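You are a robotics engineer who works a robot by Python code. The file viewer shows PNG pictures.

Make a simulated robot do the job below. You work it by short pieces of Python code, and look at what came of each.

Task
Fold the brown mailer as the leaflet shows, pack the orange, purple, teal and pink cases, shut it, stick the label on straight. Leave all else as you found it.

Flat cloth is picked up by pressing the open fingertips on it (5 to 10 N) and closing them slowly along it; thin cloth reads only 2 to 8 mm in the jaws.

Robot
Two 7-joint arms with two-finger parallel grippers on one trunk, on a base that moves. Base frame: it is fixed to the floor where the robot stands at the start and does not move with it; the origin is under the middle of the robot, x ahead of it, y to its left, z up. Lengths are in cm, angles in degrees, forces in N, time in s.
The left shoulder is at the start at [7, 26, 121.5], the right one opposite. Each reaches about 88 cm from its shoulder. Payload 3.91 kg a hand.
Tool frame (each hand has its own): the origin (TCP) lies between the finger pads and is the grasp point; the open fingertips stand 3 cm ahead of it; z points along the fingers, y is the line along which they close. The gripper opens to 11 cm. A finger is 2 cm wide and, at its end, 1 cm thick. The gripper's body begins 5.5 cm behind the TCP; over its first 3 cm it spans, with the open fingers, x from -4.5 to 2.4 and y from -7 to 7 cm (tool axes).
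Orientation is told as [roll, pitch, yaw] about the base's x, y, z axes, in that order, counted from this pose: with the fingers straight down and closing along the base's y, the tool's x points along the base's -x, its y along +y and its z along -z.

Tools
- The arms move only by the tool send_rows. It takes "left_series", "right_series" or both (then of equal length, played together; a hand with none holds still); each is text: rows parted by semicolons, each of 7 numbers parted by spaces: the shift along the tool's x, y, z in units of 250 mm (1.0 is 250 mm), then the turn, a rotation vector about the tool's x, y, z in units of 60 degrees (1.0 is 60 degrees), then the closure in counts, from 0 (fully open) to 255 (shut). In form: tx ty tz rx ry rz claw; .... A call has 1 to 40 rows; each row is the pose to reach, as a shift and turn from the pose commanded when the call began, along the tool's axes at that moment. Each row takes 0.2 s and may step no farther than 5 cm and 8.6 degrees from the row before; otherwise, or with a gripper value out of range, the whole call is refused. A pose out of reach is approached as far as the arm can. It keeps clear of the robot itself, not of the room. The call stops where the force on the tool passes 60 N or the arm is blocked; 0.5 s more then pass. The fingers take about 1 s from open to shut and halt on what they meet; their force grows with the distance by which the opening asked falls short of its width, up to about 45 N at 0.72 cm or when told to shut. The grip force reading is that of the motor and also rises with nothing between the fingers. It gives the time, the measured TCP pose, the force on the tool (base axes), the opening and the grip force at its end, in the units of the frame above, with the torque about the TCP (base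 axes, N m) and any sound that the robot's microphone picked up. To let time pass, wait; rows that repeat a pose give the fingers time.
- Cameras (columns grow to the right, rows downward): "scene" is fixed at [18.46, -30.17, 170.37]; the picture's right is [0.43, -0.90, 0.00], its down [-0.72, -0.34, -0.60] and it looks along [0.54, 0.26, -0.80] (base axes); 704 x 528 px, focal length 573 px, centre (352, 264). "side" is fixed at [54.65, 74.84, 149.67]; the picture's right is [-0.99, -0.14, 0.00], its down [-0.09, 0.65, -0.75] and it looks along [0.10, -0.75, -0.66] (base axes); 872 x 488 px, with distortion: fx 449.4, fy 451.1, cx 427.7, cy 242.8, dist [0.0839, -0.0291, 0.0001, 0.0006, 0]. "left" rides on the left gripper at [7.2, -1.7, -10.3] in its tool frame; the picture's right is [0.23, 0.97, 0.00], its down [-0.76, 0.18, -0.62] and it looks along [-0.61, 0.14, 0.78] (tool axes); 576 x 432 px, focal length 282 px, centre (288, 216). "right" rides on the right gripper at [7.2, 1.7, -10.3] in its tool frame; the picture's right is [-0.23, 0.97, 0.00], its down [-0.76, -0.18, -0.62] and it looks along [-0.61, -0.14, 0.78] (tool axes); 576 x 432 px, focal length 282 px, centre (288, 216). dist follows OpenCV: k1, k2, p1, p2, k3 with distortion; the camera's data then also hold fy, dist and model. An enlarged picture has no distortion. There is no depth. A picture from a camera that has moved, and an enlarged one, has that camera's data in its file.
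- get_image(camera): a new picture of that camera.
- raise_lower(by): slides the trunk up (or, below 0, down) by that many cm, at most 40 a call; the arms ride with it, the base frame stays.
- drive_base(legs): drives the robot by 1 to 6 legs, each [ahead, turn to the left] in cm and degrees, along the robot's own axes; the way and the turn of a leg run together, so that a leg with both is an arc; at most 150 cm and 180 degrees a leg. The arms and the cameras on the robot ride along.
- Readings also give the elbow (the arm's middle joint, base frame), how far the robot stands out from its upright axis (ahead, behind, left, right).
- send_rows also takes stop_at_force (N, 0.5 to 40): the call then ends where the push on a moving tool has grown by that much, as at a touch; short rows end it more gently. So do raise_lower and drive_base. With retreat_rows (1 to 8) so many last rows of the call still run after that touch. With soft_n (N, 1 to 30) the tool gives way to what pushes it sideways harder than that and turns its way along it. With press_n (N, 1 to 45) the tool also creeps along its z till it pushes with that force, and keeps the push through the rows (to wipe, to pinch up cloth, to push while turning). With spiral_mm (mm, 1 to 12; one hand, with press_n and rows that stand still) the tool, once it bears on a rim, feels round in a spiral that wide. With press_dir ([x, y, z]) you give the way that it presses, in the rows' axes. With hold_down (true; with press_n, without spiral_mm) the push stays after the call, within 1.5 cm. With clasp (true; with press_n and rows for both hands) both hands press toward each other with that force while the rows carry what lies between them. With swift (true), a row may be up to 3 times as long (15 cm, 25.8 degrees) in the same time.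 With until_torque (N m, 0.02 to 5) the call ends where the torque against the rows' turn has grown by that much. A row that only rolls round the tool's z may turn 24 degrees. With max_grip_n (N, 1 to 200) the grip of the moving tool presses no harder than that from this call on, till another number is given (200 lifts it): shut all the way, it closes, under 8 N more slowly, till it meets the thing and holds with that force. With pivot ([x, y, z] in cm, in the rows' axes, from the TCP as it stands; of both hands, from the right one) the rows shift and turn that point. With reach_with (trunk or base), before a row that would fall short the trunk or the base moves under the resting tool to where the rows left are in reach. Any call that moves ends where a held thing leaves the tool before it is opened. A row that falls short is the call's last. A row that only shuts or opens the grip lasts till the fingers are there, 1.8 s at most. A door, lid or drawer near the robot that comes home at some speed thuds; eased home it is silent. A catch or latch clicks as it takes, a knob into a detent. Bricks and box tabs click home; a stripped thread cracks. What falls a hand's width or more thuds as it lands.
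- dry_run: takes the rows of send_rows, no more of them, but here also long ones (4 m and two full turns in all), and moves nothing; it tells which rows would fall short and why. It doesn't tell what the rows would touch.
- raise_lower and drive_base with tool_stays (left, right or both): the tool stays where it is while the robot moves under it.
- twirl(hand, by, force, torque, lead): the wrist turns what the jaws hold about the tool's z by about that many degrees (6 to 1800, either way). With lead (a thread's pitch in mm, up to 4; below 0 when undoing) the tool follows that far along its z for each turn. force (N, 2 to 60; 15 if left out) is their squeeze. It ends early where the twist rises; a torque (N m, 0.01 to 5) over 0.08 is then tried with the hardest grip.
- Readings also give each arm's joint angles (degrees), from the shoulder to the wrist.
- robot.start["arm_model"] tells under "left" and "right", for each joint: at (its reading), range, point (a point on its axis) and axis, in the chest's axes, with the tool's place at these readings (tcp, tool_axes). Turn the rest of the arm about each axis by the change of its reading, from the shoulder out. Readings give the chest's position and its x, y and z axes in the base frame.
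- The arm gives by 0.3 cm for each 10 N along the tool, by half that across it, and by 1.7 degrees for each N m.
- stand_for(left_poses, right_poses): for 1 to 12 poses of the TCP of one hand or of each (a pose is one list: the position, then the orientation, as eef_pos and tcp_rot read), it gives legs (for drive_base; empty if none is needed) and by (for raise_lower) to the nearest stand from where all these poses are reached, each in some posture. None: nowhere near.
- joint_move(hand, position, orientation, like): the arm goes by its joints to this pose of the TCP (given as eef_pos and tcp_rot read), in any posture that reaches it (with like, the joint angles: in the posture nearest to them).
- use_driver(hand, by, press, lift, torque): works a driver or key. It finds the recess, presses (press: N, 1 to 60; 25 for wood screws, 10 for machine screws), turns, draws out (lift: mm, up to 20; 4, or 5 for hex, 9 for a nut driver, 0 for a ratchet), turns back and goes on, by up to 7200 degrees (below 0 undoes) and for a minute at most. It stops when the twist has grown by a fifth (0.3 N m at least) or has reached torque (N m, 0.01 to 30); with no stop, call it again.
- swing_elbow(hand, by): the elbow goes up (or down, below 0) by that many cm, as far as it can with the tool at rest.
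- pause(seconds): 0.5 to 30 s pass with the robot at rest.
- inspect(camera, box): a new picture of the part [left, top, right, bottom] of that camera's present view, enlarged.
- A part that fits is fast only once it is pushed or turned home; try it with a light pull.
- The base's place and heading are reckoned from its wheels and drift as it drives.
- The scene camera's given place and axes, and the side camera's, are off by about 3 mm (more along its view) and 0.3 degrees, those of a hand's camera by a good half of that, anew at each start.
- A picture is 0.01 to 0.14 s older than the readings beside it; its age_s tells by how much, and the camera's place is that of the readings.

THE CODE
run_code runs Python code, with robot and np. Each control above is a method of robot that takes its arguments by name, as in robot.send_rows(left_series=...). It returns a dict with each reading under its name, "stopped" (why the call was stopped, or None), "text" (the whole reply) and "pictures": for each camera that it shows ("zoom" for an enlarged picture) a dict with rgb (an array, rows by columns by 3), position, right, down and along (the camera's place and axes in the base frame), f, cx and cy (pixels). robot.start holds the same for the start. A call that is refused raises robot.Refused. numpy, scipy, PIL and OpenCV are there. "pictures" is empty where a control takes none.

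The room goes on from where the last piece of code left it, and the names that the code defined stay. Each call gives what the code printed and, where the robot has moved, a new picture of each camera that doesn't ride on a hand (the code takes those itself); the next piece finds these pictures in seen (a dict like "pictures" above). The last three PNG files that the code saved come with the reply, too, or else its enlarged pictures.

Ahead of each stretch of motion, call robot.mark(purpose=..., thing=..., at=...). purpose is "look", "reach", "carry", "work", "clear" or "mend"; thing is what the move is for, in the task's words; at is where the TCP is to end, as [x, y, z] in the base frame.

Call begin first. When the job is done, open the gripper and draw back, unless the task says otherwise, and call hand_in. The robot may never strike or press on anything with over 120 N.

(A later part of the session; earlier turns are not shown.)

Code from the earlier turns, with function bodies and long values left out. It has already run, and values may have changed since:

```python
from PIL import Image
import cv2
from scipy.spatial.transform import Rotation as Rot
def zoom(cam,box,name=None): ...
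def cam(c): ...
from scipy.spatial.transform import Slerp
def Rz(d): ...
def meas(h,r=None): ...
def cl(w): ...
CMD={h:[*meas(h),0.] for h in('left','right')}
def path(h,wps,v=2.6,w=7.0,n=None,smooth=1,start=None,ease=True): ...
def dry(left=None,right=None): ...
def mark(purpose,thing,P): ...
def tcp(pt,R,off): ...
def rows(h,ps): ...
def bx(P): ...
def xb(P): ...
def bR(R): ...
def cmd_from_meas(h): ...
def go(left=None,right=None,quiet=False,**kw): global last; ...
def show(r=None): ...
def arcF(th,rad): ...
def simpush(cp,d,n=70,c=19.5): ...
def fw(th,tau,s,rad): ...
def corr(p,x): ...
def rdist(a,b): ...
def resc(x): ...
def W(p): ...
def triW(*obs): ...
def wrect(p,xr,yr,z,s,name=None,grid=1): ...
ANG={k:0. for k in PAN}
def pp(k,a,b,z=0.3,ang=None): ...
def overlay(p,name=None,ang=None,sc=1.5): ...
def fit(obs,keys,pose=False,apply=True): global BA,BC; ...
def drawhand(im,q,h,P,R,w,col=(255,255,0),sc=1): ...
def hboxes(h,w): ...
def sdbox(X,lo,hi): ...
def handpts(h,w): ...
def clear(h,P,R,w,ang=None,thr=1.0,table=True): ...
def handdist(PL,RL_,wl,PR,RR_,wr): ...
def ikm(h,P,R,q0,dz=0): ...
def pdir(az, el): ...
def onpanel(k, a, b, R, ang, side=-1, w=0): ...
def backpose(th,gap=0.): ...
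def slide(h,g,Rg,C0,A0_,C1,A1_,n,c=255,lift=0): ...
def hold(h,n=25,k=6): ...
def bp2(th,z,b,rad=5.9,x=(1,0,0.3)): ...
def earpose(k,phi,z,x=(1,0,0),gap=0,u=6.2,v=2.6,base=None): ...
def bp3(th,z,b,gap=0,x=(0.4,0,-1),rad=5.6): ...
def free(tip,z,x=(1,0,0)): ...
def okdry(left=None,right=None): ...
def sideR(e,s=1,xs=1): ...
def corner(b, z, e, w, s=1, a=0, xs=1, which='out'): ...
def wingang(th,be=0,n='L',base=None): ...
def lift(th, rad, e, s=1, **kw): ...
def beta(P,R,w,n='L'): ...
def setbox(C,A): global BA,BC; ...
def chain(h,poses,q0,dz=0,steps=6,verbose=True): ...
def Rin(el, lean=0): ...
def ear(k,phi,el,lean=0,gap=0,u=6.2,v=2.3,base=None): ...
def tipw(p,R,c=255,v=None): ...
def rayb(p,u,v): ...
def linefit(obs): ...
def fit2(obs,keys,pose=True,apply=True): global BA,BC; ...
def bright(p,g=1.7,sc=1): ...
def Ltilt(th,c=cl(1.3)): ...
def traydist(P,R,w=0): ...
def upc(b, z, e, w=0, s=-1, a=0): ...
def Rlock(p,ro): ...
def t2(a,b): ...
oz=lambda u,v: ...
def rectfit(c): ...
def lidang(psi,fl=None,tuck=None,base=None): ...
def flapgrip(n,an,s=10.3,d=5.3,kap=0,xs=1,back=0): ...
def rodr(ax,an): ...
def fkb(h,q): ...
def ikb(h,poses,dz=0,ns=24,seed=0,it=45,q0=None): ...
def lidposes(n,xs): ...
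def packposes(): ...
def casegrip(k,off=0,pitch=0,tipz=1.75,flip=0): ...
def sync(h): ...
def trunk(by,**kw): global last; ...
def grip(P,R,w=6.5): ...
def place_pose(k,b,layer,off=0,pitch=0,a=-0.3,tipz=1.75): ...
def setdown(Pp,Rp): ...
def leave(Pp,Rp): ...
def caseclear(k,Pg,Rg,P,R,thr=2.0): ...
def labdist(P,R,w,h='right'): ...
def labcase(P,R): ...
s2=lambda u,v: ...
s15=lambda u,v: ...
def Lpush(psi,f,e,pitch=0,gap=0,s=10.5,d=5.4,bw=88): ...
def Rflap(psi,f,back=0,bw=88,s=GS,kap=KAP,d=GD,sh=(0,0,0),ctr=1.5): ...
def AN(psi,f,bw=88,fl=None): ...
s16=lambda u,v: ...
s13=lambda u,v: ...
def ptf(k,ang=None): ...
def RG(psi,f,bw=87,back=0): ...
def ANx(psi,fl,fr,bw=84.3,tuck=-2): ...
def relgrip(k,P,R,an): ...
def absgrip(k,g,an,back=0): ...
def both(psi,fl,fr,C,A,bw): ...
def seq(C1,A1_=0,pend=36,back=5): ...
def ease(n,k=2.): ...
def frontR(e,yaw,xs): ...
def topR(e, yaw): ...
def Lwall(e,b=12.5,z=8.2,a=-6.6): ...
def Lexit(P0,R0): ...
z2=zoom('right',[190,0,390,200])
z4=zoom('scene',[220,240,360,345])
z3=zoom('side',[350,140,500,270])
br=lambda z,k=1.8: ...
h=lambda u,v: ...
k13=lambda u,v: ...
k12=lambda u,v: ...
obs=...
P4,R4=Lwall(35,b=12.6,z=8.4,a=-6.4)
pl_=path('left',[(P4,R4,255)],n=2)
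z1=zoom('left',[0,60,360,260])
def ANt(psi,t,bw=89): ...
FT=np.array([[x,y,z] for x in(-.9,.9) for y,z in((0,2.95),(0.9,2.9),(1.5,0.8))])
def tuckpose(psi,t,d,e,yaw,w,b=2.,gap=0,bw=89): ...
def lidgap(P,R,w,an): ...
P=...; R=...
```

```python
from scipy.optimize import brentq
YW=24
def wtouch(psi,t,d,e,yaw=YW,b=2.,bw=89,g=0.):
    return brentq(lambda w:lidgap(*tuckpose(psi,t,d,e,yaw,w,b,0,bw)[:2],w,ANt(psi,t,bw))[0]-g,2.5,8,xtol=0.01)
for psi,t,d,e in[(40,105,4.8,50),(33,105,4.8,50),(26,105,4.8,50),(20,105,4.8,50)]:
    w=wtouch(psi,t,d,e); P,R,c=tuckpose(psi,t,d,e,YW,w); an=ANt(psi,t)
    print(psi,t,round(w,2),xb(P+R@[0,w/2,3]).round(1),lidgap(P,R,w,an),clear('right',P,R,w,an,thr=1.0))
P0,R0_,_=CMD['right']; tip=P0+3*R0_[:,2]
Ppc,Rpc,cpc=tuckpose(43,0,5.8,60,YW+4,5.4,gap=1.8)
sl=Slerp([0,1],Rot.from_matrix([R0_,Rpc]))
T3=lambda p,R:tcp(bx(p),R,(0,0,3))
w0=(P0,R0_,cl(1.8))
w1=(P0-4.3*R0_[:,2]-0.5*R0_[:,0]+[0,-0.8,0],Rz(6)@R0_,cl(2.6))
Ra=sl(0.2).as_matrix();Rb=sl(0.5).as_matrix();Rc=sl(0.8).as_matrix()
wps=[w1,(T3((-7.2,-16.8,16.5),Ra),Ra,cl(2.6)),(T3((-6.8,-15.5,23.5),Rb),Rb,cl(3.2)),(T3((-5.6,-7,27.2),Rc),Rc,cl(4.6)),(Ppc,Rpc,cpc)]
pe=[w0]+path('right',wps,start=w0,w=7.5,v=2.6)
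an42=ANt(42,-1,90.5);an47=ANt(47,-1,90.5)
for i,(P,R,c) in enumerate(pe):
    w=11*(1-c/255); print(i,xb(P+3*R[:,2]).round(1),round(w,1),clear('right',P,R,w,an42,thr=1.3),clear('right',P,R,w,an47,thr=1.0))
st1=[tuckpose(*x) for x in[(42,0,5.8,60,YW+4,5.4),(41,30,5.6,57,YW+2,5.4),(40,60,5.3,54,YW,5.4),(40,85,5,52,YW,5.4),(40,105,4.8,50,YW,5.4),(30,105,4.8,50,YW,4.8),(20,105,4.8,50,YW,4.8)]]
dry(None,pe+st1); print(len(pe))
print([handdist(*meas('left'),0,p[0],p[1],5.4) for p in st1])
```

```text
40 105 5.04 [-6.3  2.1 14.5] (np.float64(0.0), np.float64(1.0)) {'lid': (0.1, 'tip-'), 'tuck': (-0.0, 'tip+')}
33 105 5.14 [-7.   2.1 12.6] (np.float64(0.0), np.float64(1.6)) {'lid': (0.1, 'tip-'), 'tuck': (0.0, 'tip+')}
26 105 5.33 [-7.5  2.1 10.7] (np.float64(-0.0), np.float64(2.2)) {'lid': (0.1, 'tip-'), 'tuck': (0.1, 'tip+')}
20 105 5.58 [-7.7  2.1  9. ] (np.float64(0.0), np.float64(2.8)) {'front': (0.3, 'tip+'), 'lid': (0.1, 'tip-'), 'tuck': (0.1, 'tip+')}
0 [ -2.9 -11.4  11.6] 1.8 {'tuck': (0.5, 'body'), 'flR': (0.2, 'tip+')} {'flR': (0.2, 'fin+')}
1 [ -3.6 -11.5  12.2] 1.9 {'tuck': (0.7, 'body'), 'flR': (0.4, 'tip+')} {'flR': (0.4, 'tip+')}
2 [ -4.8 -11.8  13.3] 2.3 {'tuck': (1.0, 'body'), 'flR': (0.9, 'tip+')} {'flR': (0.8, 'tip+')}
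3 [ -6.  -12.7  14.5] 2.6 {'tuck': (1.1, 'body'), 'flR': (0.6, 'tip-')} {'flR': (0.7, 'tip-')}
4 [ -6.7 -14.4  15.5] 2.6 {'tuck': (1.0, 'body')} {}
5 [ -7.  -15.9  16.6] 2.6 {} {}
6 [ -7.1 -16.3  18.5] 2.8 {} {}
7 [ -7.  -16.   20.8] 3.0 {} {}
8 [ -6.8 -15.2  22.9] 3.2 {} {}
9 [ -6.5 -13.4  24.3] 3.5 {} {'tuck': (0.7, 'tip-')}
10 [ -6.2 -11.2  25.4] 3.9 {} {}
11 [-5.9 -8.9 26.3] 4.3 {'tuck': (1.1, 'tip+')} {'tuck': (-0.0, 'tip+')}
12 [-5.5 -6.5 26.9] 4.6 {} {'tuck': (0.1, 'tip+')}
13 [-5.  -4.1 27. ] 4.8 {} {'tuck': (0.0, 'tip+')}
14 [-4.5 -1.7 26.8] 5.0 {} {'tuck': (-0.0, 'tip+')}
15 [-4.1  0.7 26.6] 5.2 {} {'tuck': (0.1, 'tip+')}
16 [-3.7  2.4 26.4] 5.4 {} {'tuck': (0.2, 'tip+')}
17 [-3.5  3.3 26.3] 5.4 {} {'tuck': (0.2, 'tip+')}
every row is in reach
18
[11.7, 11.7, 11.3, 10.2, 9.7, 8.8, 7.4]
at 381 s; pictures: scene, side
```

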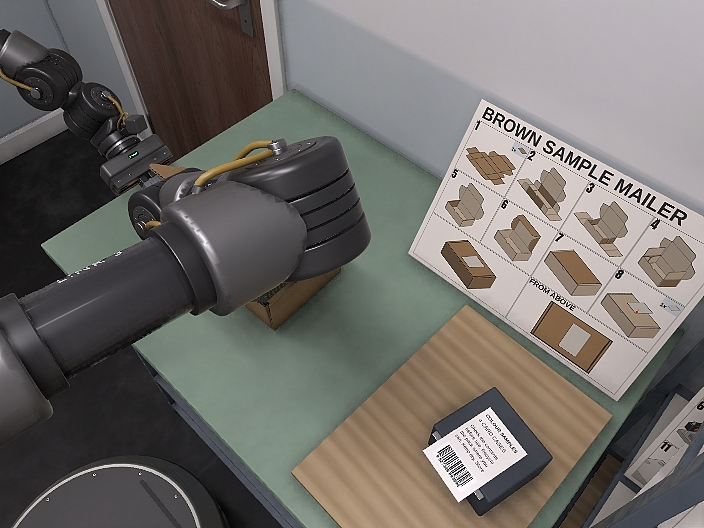

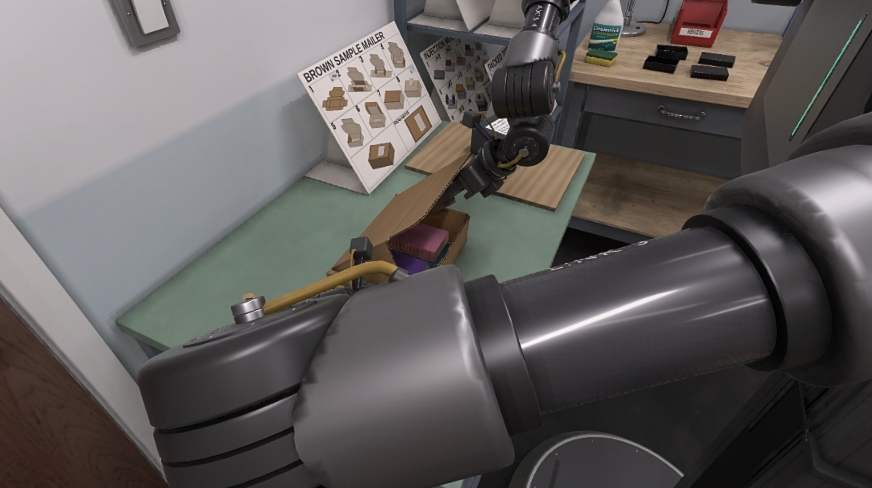

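```python
Rb=sl(0.38).as_matrix()
wps=[w1,(T3((-7.2,-17.0,16.3),Ra),Ra,cl(2.6)),(T3((-7.0,-16.8,21.0),Rb),Rb,cl(3.0))]
pe=[w0]+path('right',wps,start=w0,w=7.5,v=2.4)
print([clear('right',P,R,11*(1-c/255),an42,thr=0.8) for P,R,c in pe])
mark('reach','tuck of the mailer lid',Ppc)
if okdry(None,pe): go(None,pe)
pl=cam('left');pd=cam('side');pr=cam('right');ps=cam('scene')
ANG['flR']=89
overlay(pl,'a.png',sc=1.6); overlay(pd,'b.png',sc=1.5); overlay(pr,'c.png',sc=1.6)
```

```text
[{'tuck': (0.5, 'body'), 'flR': (0.2, 'tip+')}, {'tuck': (0.7, 'body'), 'flR': (0.3, 'tip+')}, {'flR': (0.7, 'tip+')}, {'flR': (0.8, 'tip-')}, {}, {}, {}, {}, {}, {}]
left box [-6.52 14.56 10.52] err [-0.04  0.21  0.42] rerr [-0.8  0.  -0.4] F [-2.6  3.4 19.1] T [-0.3   0.04 -0.01] w 0.0 gf 34.6 q [76, 39, -122, 90, -4, 24, -123]
right box [ -8.88 -16.74  23.4 ] err [-0.14  0.24 -0.04] rerr [ 0.4  0.2 -0.3] F [ 0.3 -0.3 -0.8] T [0.02 0.06 0.02] w 2.92 gf 0.1 q [101, 24, -119, 130, -68, -43, 40]
t 385.4 chest z 137.59 stopped:  []
at 385 s; pictures: scene, side, a.png, b.png, c.png
```

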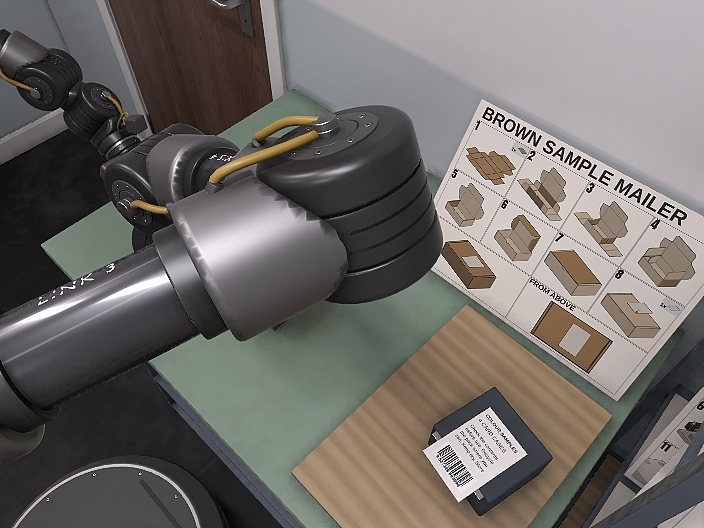

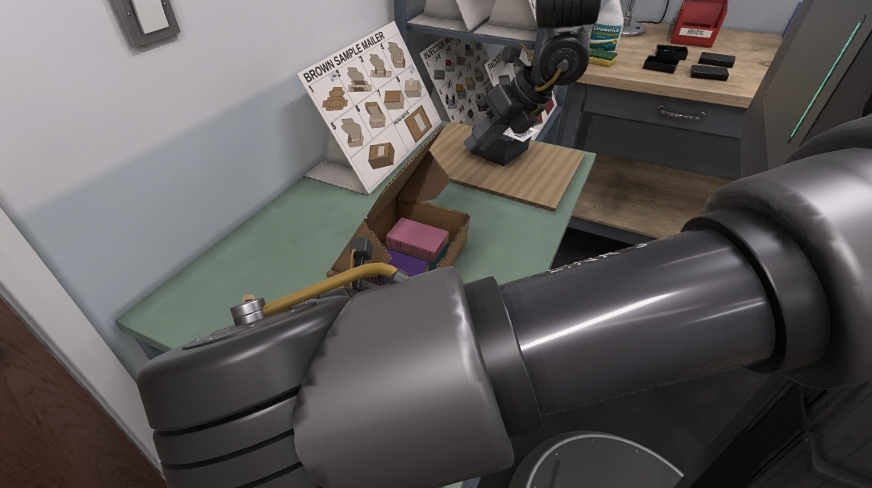

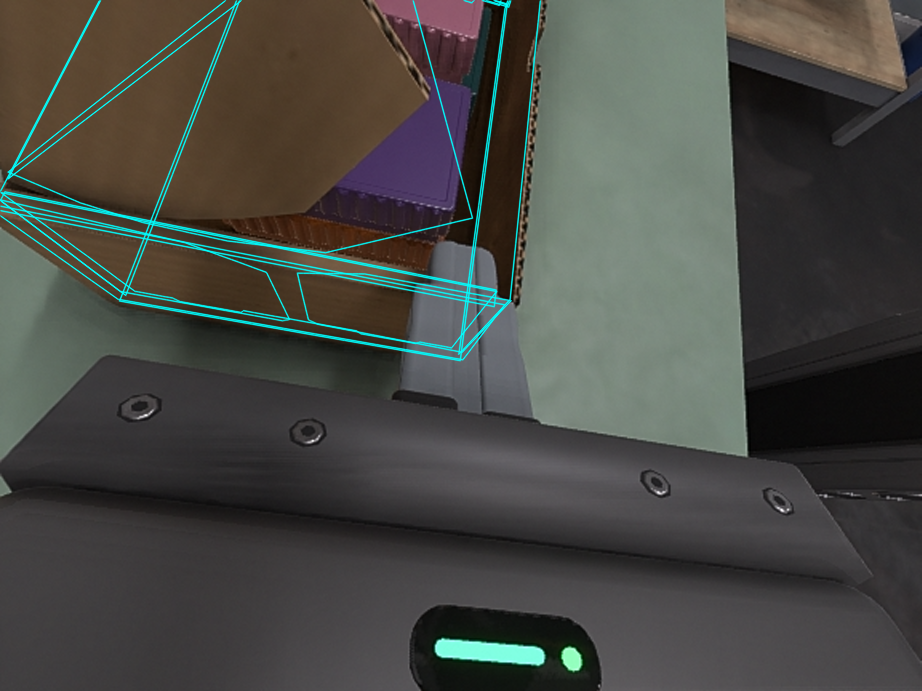

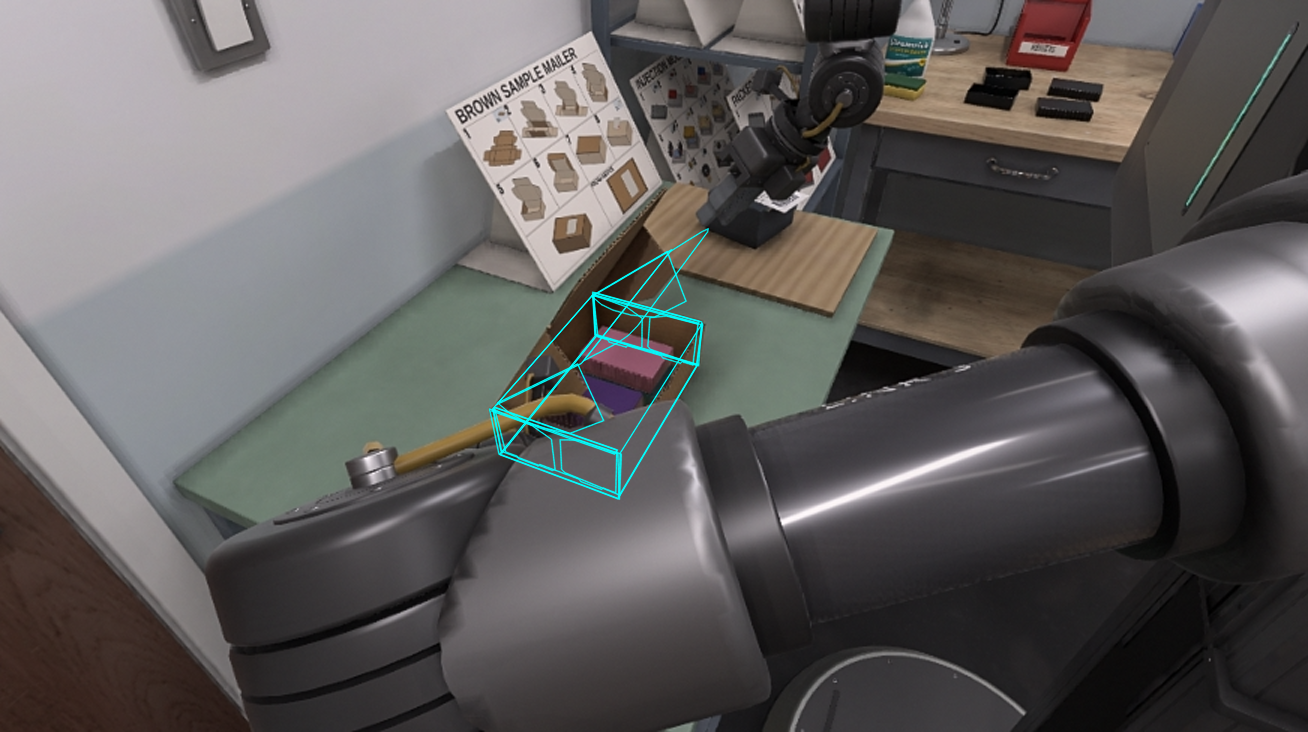

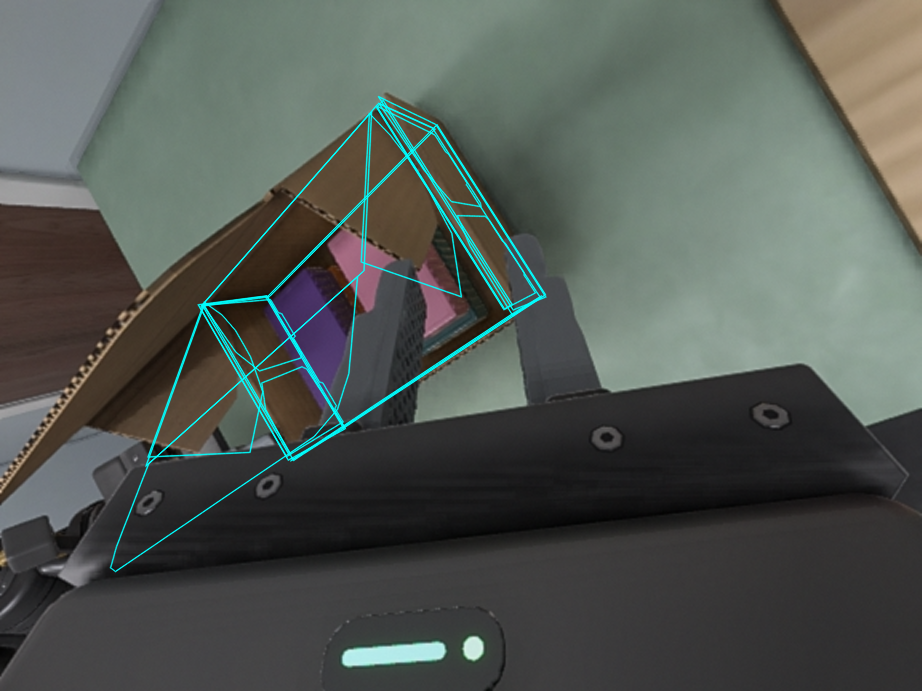

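```python
z1=zoom('left',[0,0,320,200]); z2=zoom('right',[150,40,350,200]); z3=zoom('side',[320,110,490,290])
Image.fromarray(cv2.resize(br(z1),None,fx=2,fy=2,interpolation=cv2.INTER_CUBIC)).save('a.png')
Image.fromarray(cv2.resize(br(z2),None,fx=2,fy=2,interpolation=cv2.INTER_CUBIC)).save('b.png')
Image.fromarray(cv2.resize(br(z3,1.5),None,fx=1.5,fy=1.5,interpolation=cv2.INTER_CUBIC)).save('c.png')
```

```text
at 385 s; pictures: a.png, b.png, c.png
```

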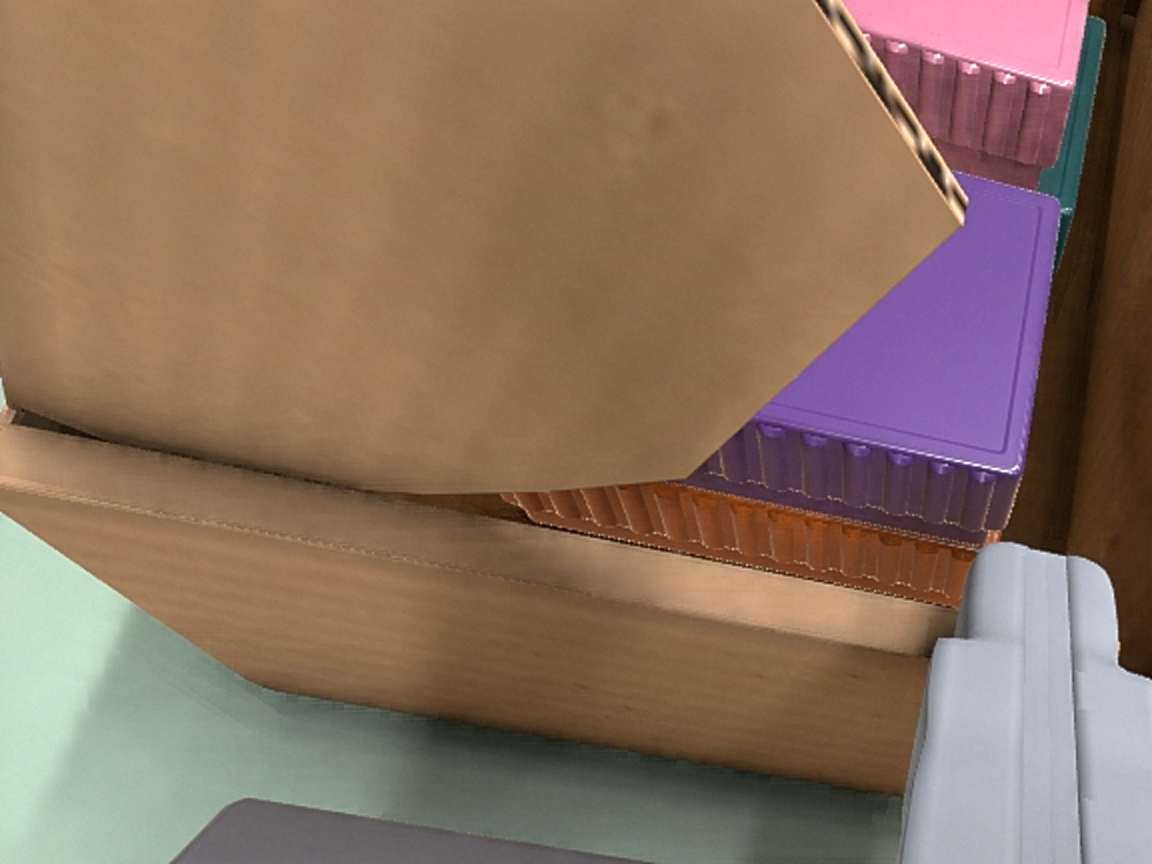

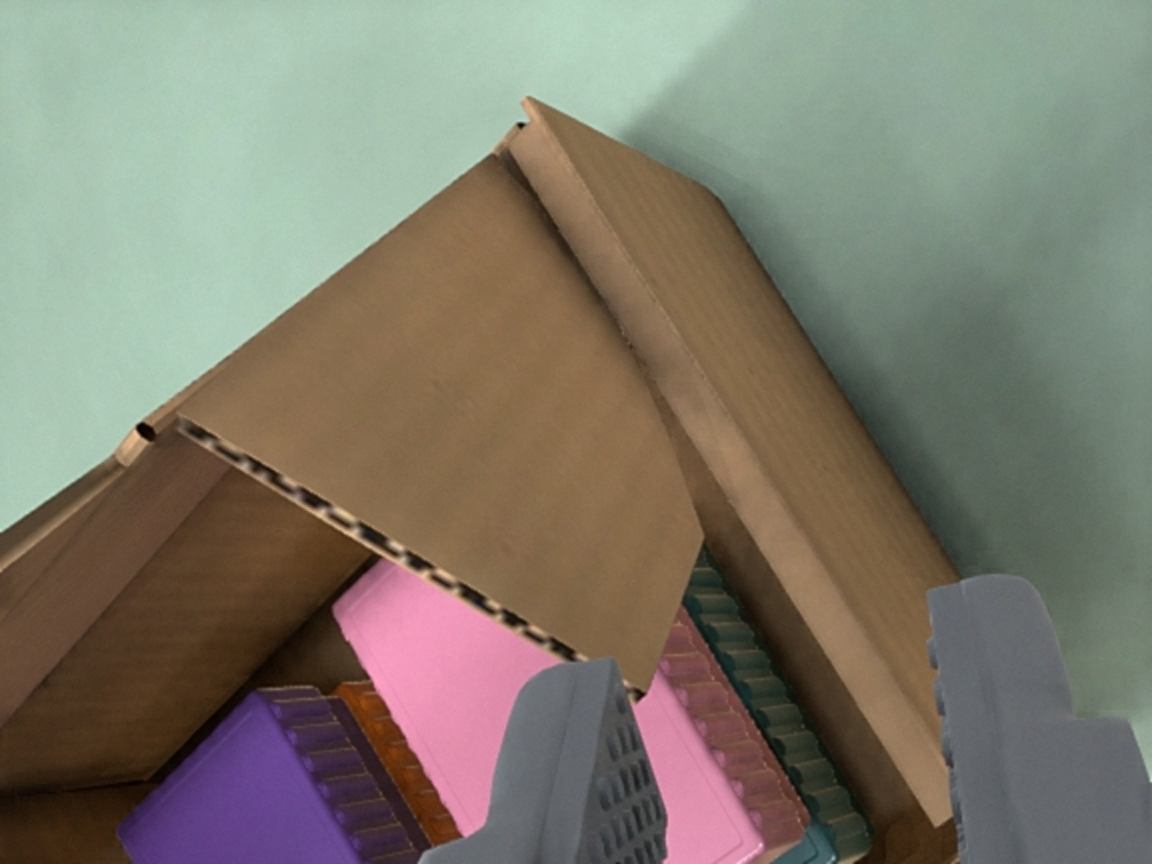

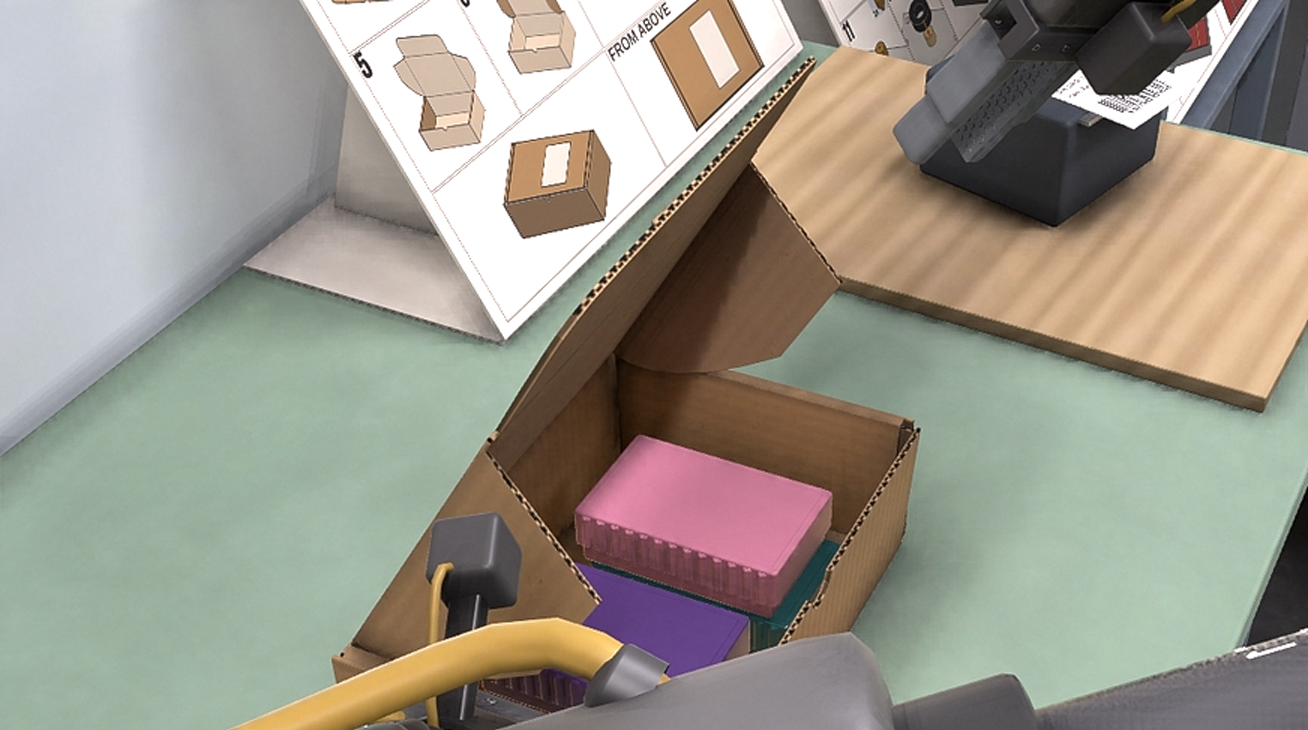

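```python
k15=lambda u,v:(u/1.5,v/1.5)
ANG['lid']=32
obs=[(z1,'flL',(28.8,18.7,0.05),h(963,225)),(z1,'flL',(22.8,18.7,0.05),h(689,477)),(z1,'outL',(8.25,13.0,0.05),h(262,688)),(z1,'lid',(15.95,11.75,0.05),h(10,407)),(z1,'outL',(8.25,20.65,0.15),(-8.25,20.65,0.15),h(920,657)),
(z2,'flR',(28.8,-18.7,0.05),h(647,694)),(z2,'flR',(22.8,-18.7,0.05),h(703,538)),(z2,'flR',(31.3,-11.85,0.05),h(180,415)),(z2,'outR',(8.25,-20.65,0.15),h(526,99)),(z2,'outR',(8.25,-13.0,0.05),h(718,197)),(z2,'lid',(15.95,-11.75,0.05),h(494,153)),
(z3,'flR',(28.8,-18.7,0.2),k15(840,283)),(z3,'flR',(22.8,-18.7,0.2),k15(781,356)),(z3,'flR',(31.3,-11.85,0.2),k15(753,164)),(z3,'flL',(28.8,18.7,0.15),k15(598,603)),(z3,'flL',(31.3,11.85,0.15),k15(489,452)),
(z3,'front',(-15.9,-12.5,0.15),k15(918,429)),(z3,'outL',(8.25,20.65,0.15),k15(333,657)),(z3,'tuck',(39.1,9.5,0.15),(39.1,-9.5,0.15),k15(600,288)),(z3,'tuck',(39.1,9.5,0.15),(39.1,-9.5,0.15),k15(790,82))]
fit2(obs,['back','lid','flL','flR','front','tuck'])
print('psi',180-ANG['back']-ANG['lid'])
overlay(z1,'a.png',sc=1.5);overlay(z2,'b.png',sc=1.5);overlay(z3,'c.png',sc=1.3)
```

```text
{'back': 89.6, 'lid': 31.78, 'flL': 87.88, 'flR': 86.23, 'front': 87.09, 'tuck': -1.17, 'a': 4.2, 'b': -0.89, 'rot': 1.29} res [0.12 0.06 0.28 0.35 0.16 0.11 0.04 0.16 0.2  0.19 0.34 0.22 0.08 0.2
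 0.15 0.19 0.09 0.11 0.04 0.04]
psi 58.612417317159746
at 385 s; pictures: a.png, b.png, c.png
```

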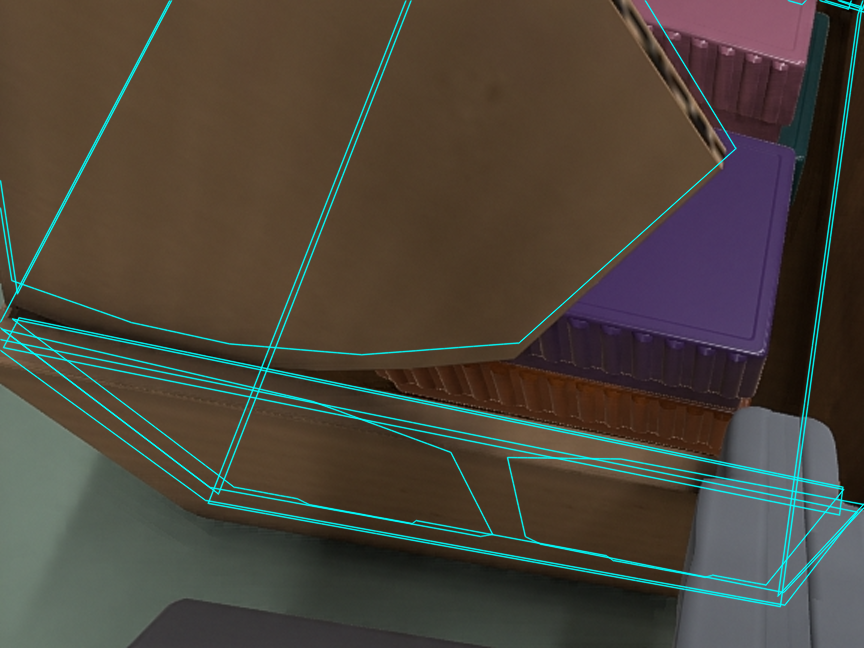

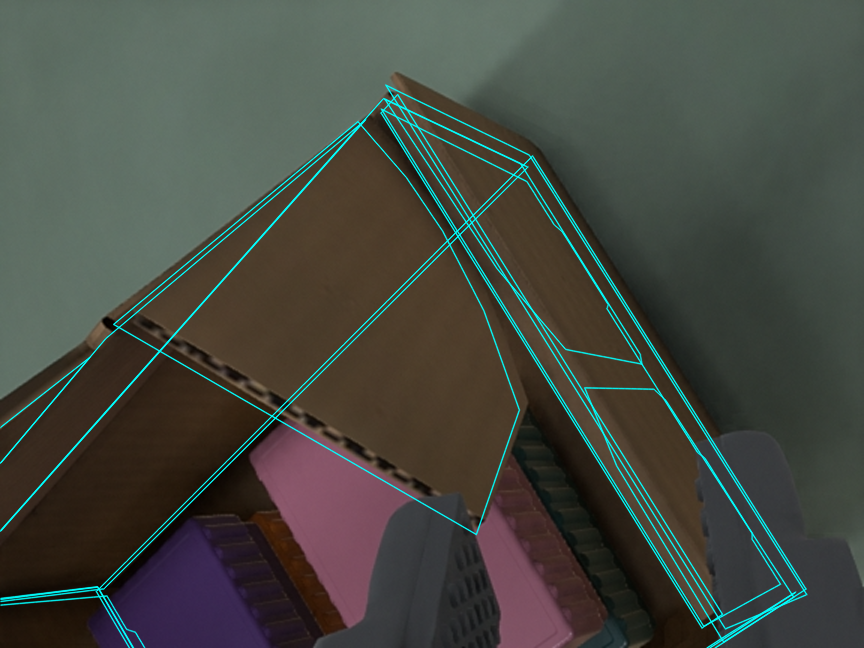

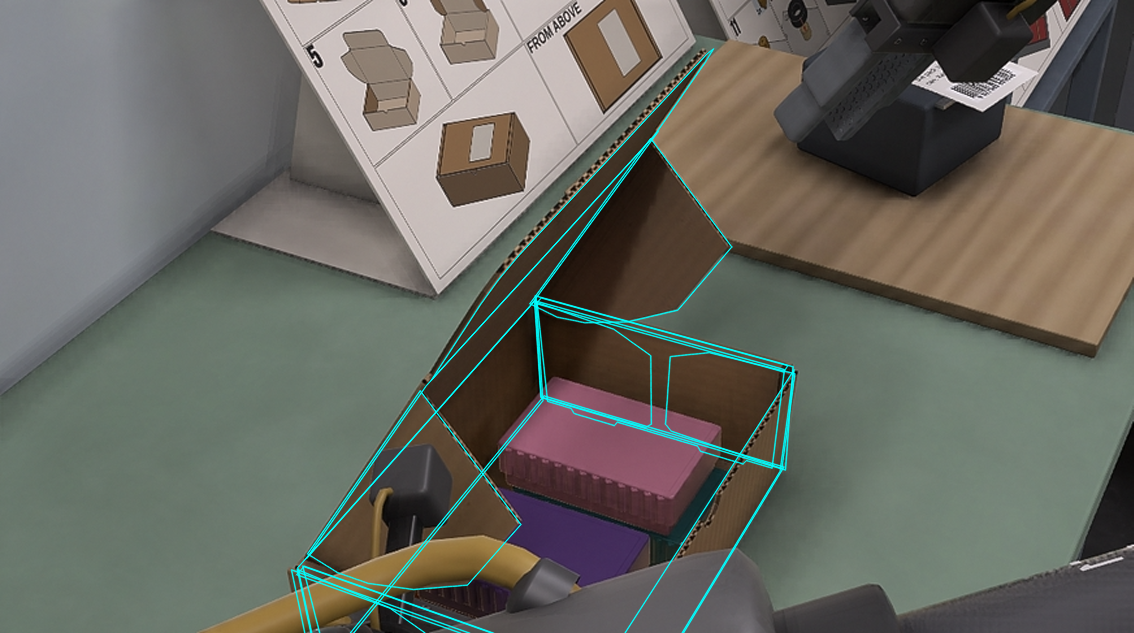

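```python
an59=dict(ANG); BB=1.5
P0,R0_,c0=CMD['right']
Ppc,Rpc,cpc=tuckpose(58.6,-1,5.7,74,YW+8,5.2,b=BB,gap=1.2,bw=89.6)
sl=Slerp([0,1],Rot.from_matrix([R0_,Rpc]))
Rb=sl(0.45).as_matrix();Rc=sl(0.85).as_matrix()
wps=[(T3((-1.5,-16.0,27.0),Rb),Rb,cl(3.6)),(T3((1.6,-8.5,29.2),Rc),Rc,cl(4.6)),(Ppc,Rpc,cpc)]
pe=path('right',wps,w=7.5,v=2.8)
for i,(P,R,c) in enumerate(pe):
    w=11*(1-c/255); print(i,xb(P+3*R[:,2]).round(1),round(w,1),clear('right',P,R,w,an59,thr=1.5))
S1=[(58.6,-1,5.7,74,YW+8,5.2),(50,8,5.7,68,YW+6,5.3),(43,16,5.7,62,YW+4,5.4),(41,35,5.6,58,YW+2,5.5),(40,60,5.3,54,YW,5.6),(40,85,5,52,YW,5.6),(40,103,4.8,50,YW,5.6)]
st1=[tuckpose(*x,b=BB) for x in S1]
for x,(P,R,c) in zip(S1,st1): print(x,clear('right',P,R,x[5],ANt(*x[:2]),thr=1.0))
dry(None,pe+st1+[tuckpose(20,105,4.8,50,YW,5.5,b=BB)]); print(len(pe))
```

```text
0 [ -6.1 -16.6  21.7] 3.0 {}
1 [ -5.  -16.5  22.9] 3.2 {}
2 [ -3.5 -16.3  24.7] 3.4 {}
3 [ -2.1 -15.7  26.3] 3.5 {}
4 [ -0.9 -14.2  27.4] 3.8 {}
5 [  0.1 -12.1  28.1] 4.1 {}
6 [ 0.9 -9.7 28.7] 4.4 {'tuck': (1.3, 'tip+')}
7 [ 1.4 -7.3 29. ] 4.7 {}
8 [ 1.5 -4.8 29. ] 4.8 {}
9 [ 1.4 -2.2 28.8] 4.9 {'tuck': (1.5, 'tip+')}
10 [ 1.3  0.3 28.7] 5.1 {'tuck': (1.3, 'tip+')}
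11 [ 1.3  2.1 28.5] 5.2 {'tuck': (1.1, 'tip+')}
12 [ 1.2  3.1 28.5] 5.2 {'tuck': (1.1, 'tip+')}
(58.6, -1, 5.7, 74, 32, 5.2) {'tuck': (-0.1, 'tip+')}
(50, 8, 5.7, 68, 30, 5.3) {'tuck': (-0.1, 'tip+')}
(43, 16, 5.7, 62, 28, 5.4) {'tuck': (-0.1, 'tip+')}
(41, 35, 5.6, 58, 26, 5.5) {'tuck': (-0.1, 'tip+')}
(40, 60, 5.3, 54, 24, 5.6) {'tuck': (-0.0, 'tip+')}
(40, 85, 5, 52, 24, 5.6) {'lid': (0.4, 'tip-'), 'tuck': (-0.0, 'tip+')}
(40, 103, 4.8, 50, 24, 5.6) {'lid': (0.6, 'tip-'), 'tuck': (0.0, 'tip+')}
every row is in reach
13
at 385 s; pictures: scene, side
```

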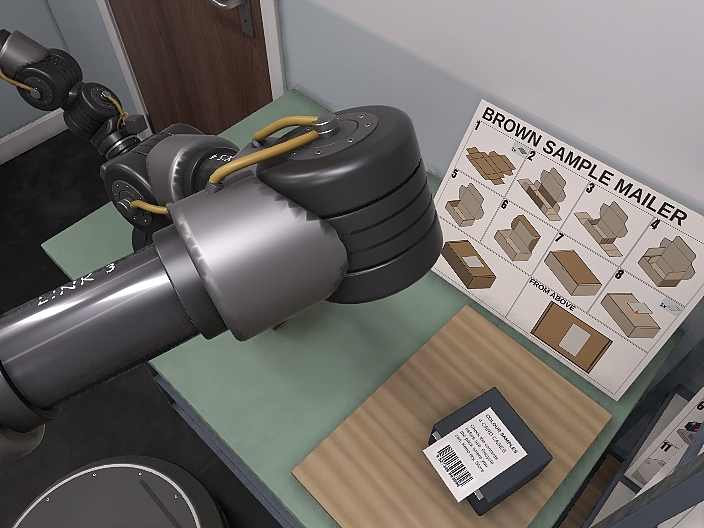

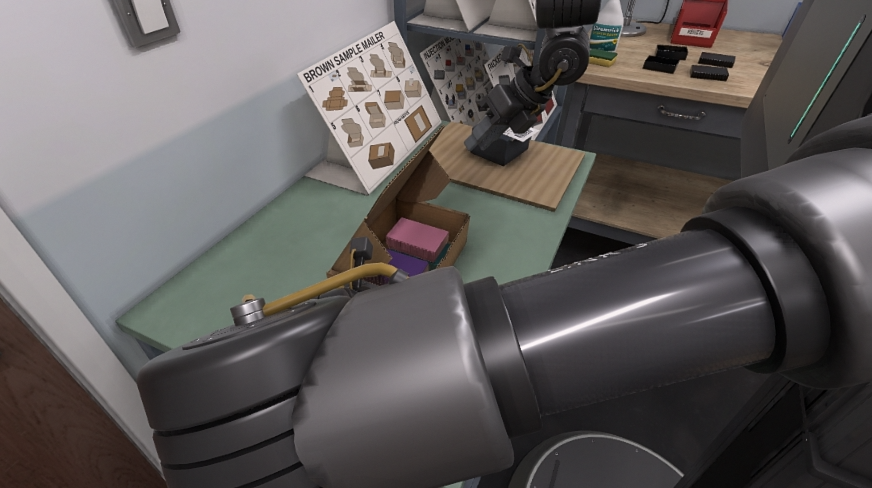

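```python
Ppc,Rpc,cpc=tuckpose(58.6,-1,5.2,76,YW+8,5.2,b=BB,gap=1.2,bw=89.6)
wps=[(T3((-1.3,-16.0,27.0),Rb),Rb,cl(3.6)),(T3((2.0,-8.5,29.0),Rc),Rc,cl(4.6)),(Ppc,Rpc,cpc)]
pe=path('right',wps,w=7.5,v=2.8)
print([clear('right',P,R,11*(1-c/255),an59,thr=1.0) for P,R,c in pe])
mark('reach','tuck of the mailer lid',Ppc)
if okdry(None,pe): go(None,pe,quiet=True)
S1=[(58.6,-1,5.2,76,YW+8,5.2),(54,4,5.1,73,YW+7,5.2),(49,9,5.0,69,YW+6,5.3),(43,16,5.0,64,YW+4,5.4)]
p1=path('right',[tuckpose(*x,b=BB) for x in S1],v=1.2)
mark('work','lid of the brown mailer',p1[-1][0])
if okdry(None,p1): go(None,p1,stop_at_force=7)
pl=cam('left');pd=cam('side');pr=cam('right')
ANG.update(ANt(43,16))
overlay(pl,'a.png',sc=1.6); overlay(zoom('side',[320,110,490,290]),'b.png',sc=1.3); overlay(pr,'c.png',sc=1.6)
```

```text
[{}, {}, {}, {}, {}, {}, {}, {}, {}, {}, {}, {}, {}]
left box [-6.4  14.64 10.52] err [-0.03  0.22  0.42] rerr [-0.8  0.  -0.4] F [-2.1  3.6 19.2] T [-0.26  0.04 -0.04] w 0.0 gf 34.7 q [76, 39, -122, 90, -4, 24, -123]
right box [-6.22  2.21 25.79] err [ 0.08  0.   -0.02] rerr [ 0.4 -0.1 -0.2] F [0.5 0.1 0.5] T [-0.04 -0.01  0.03] w 5.36 gf 0.0 q [99, 5, -106, 107, -65, -20, 71]
t 392.7 chest z 137.52 stopped:  []
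at 393 s; pictures: scene, side, a.png, b.png, c.png
```

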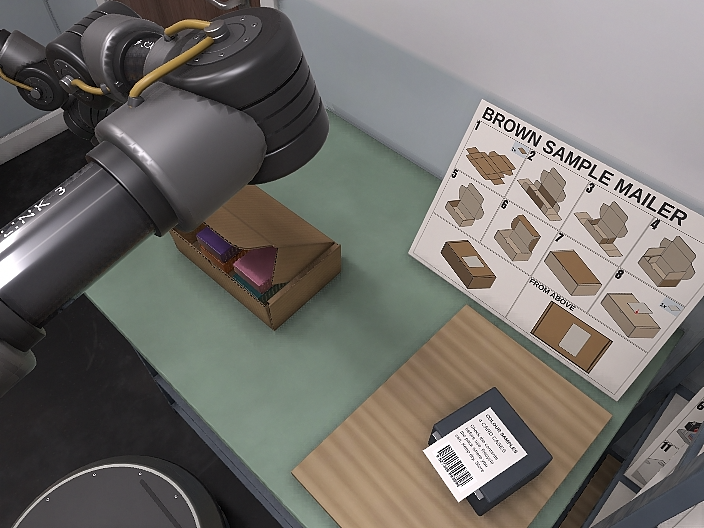

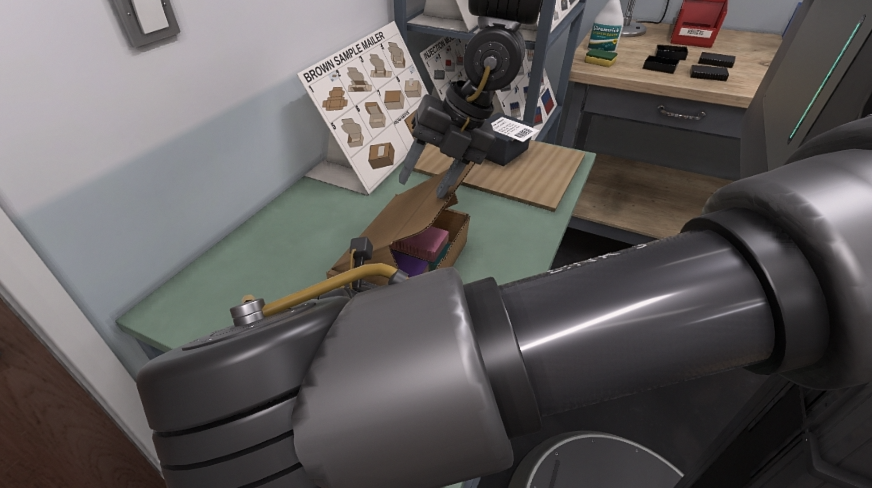

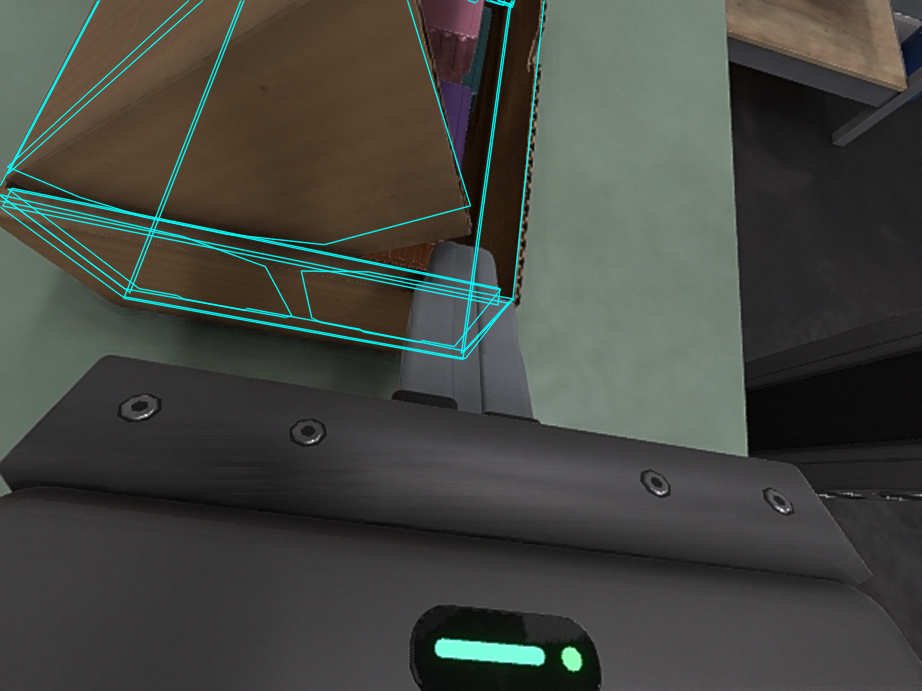

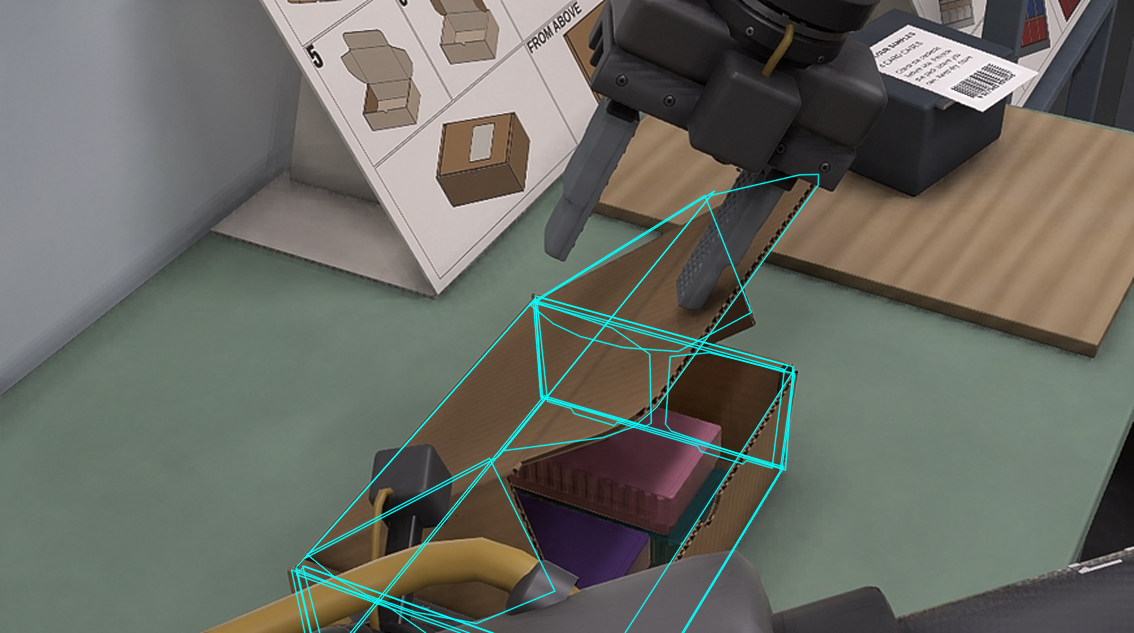

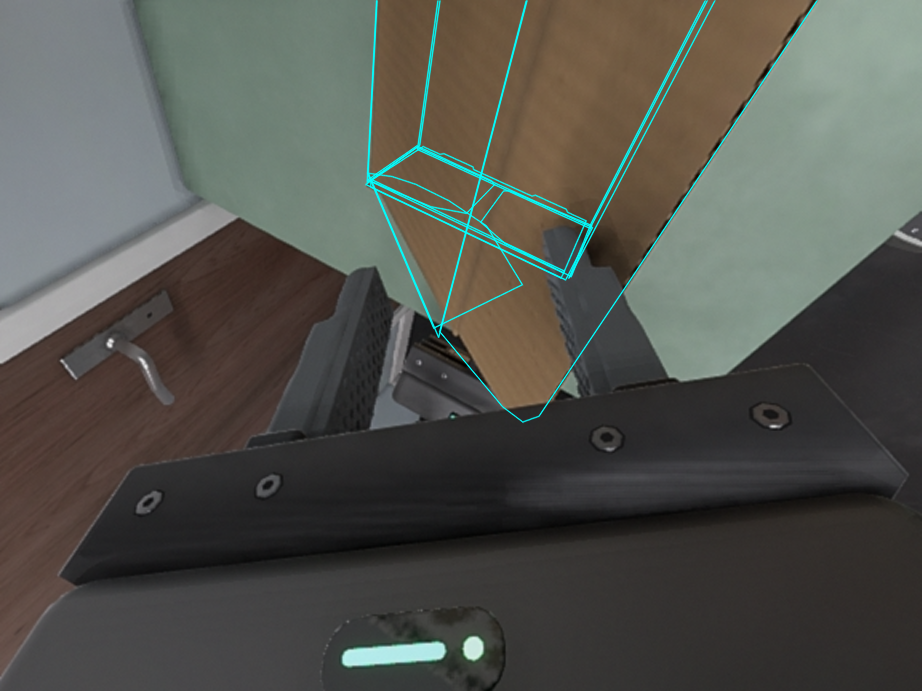

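```python
S1=[(38,14,4.9,62,YW+3,5.4),(37.3,30,5.0,58,YW+2,5.5),(37,48,5.0,55,YW+1,5.6),(37,66,4.9,53,YW,5.6)]
p1=path('right',[tuckpose(*x,b=BB) for x in S1],v=1.0)
mark('work','tuck of the mailer lid',p1[-1][0])
if okdry(None,p1): go(None,p1,stop_at_force=9)
pl=cam('left');pr=cam('right')
ANG.update(ANt(37,66))
z3=zoom('side',[320,130,490,290])
overlay(pl,'a.png',sc=1.6); overlay(z3,'b.png',sc=1.3); overlay(pr,'c.png',sc=1.6)
```

```text
left box [-6.4  14.68 10.27] err [-0.03  0.25  0.17] rerr [-0.6 -0.1 -0.2] F [-1.4  4.5 21.1] T [-0.22  0.07 -0.07] w 0.0 gf 34.6 q [76, 39, -122, 90, -4, 23, -123]
right box [-8.18  1.95 20.03] err [0.07 0.13 0.16] rerr [-0.3  0.2 -0.1] F [ 1.2 -1.8  6.6] T [-0.18 -0.    0.01] w 5.57 gf 0.1 q [93, 3, -113, 113, -63, -43, 81]
t 396.0 chest z 137.31 stopped:  []
at 396 s; pictures: scene, side, a.png, b.png, c.png
```

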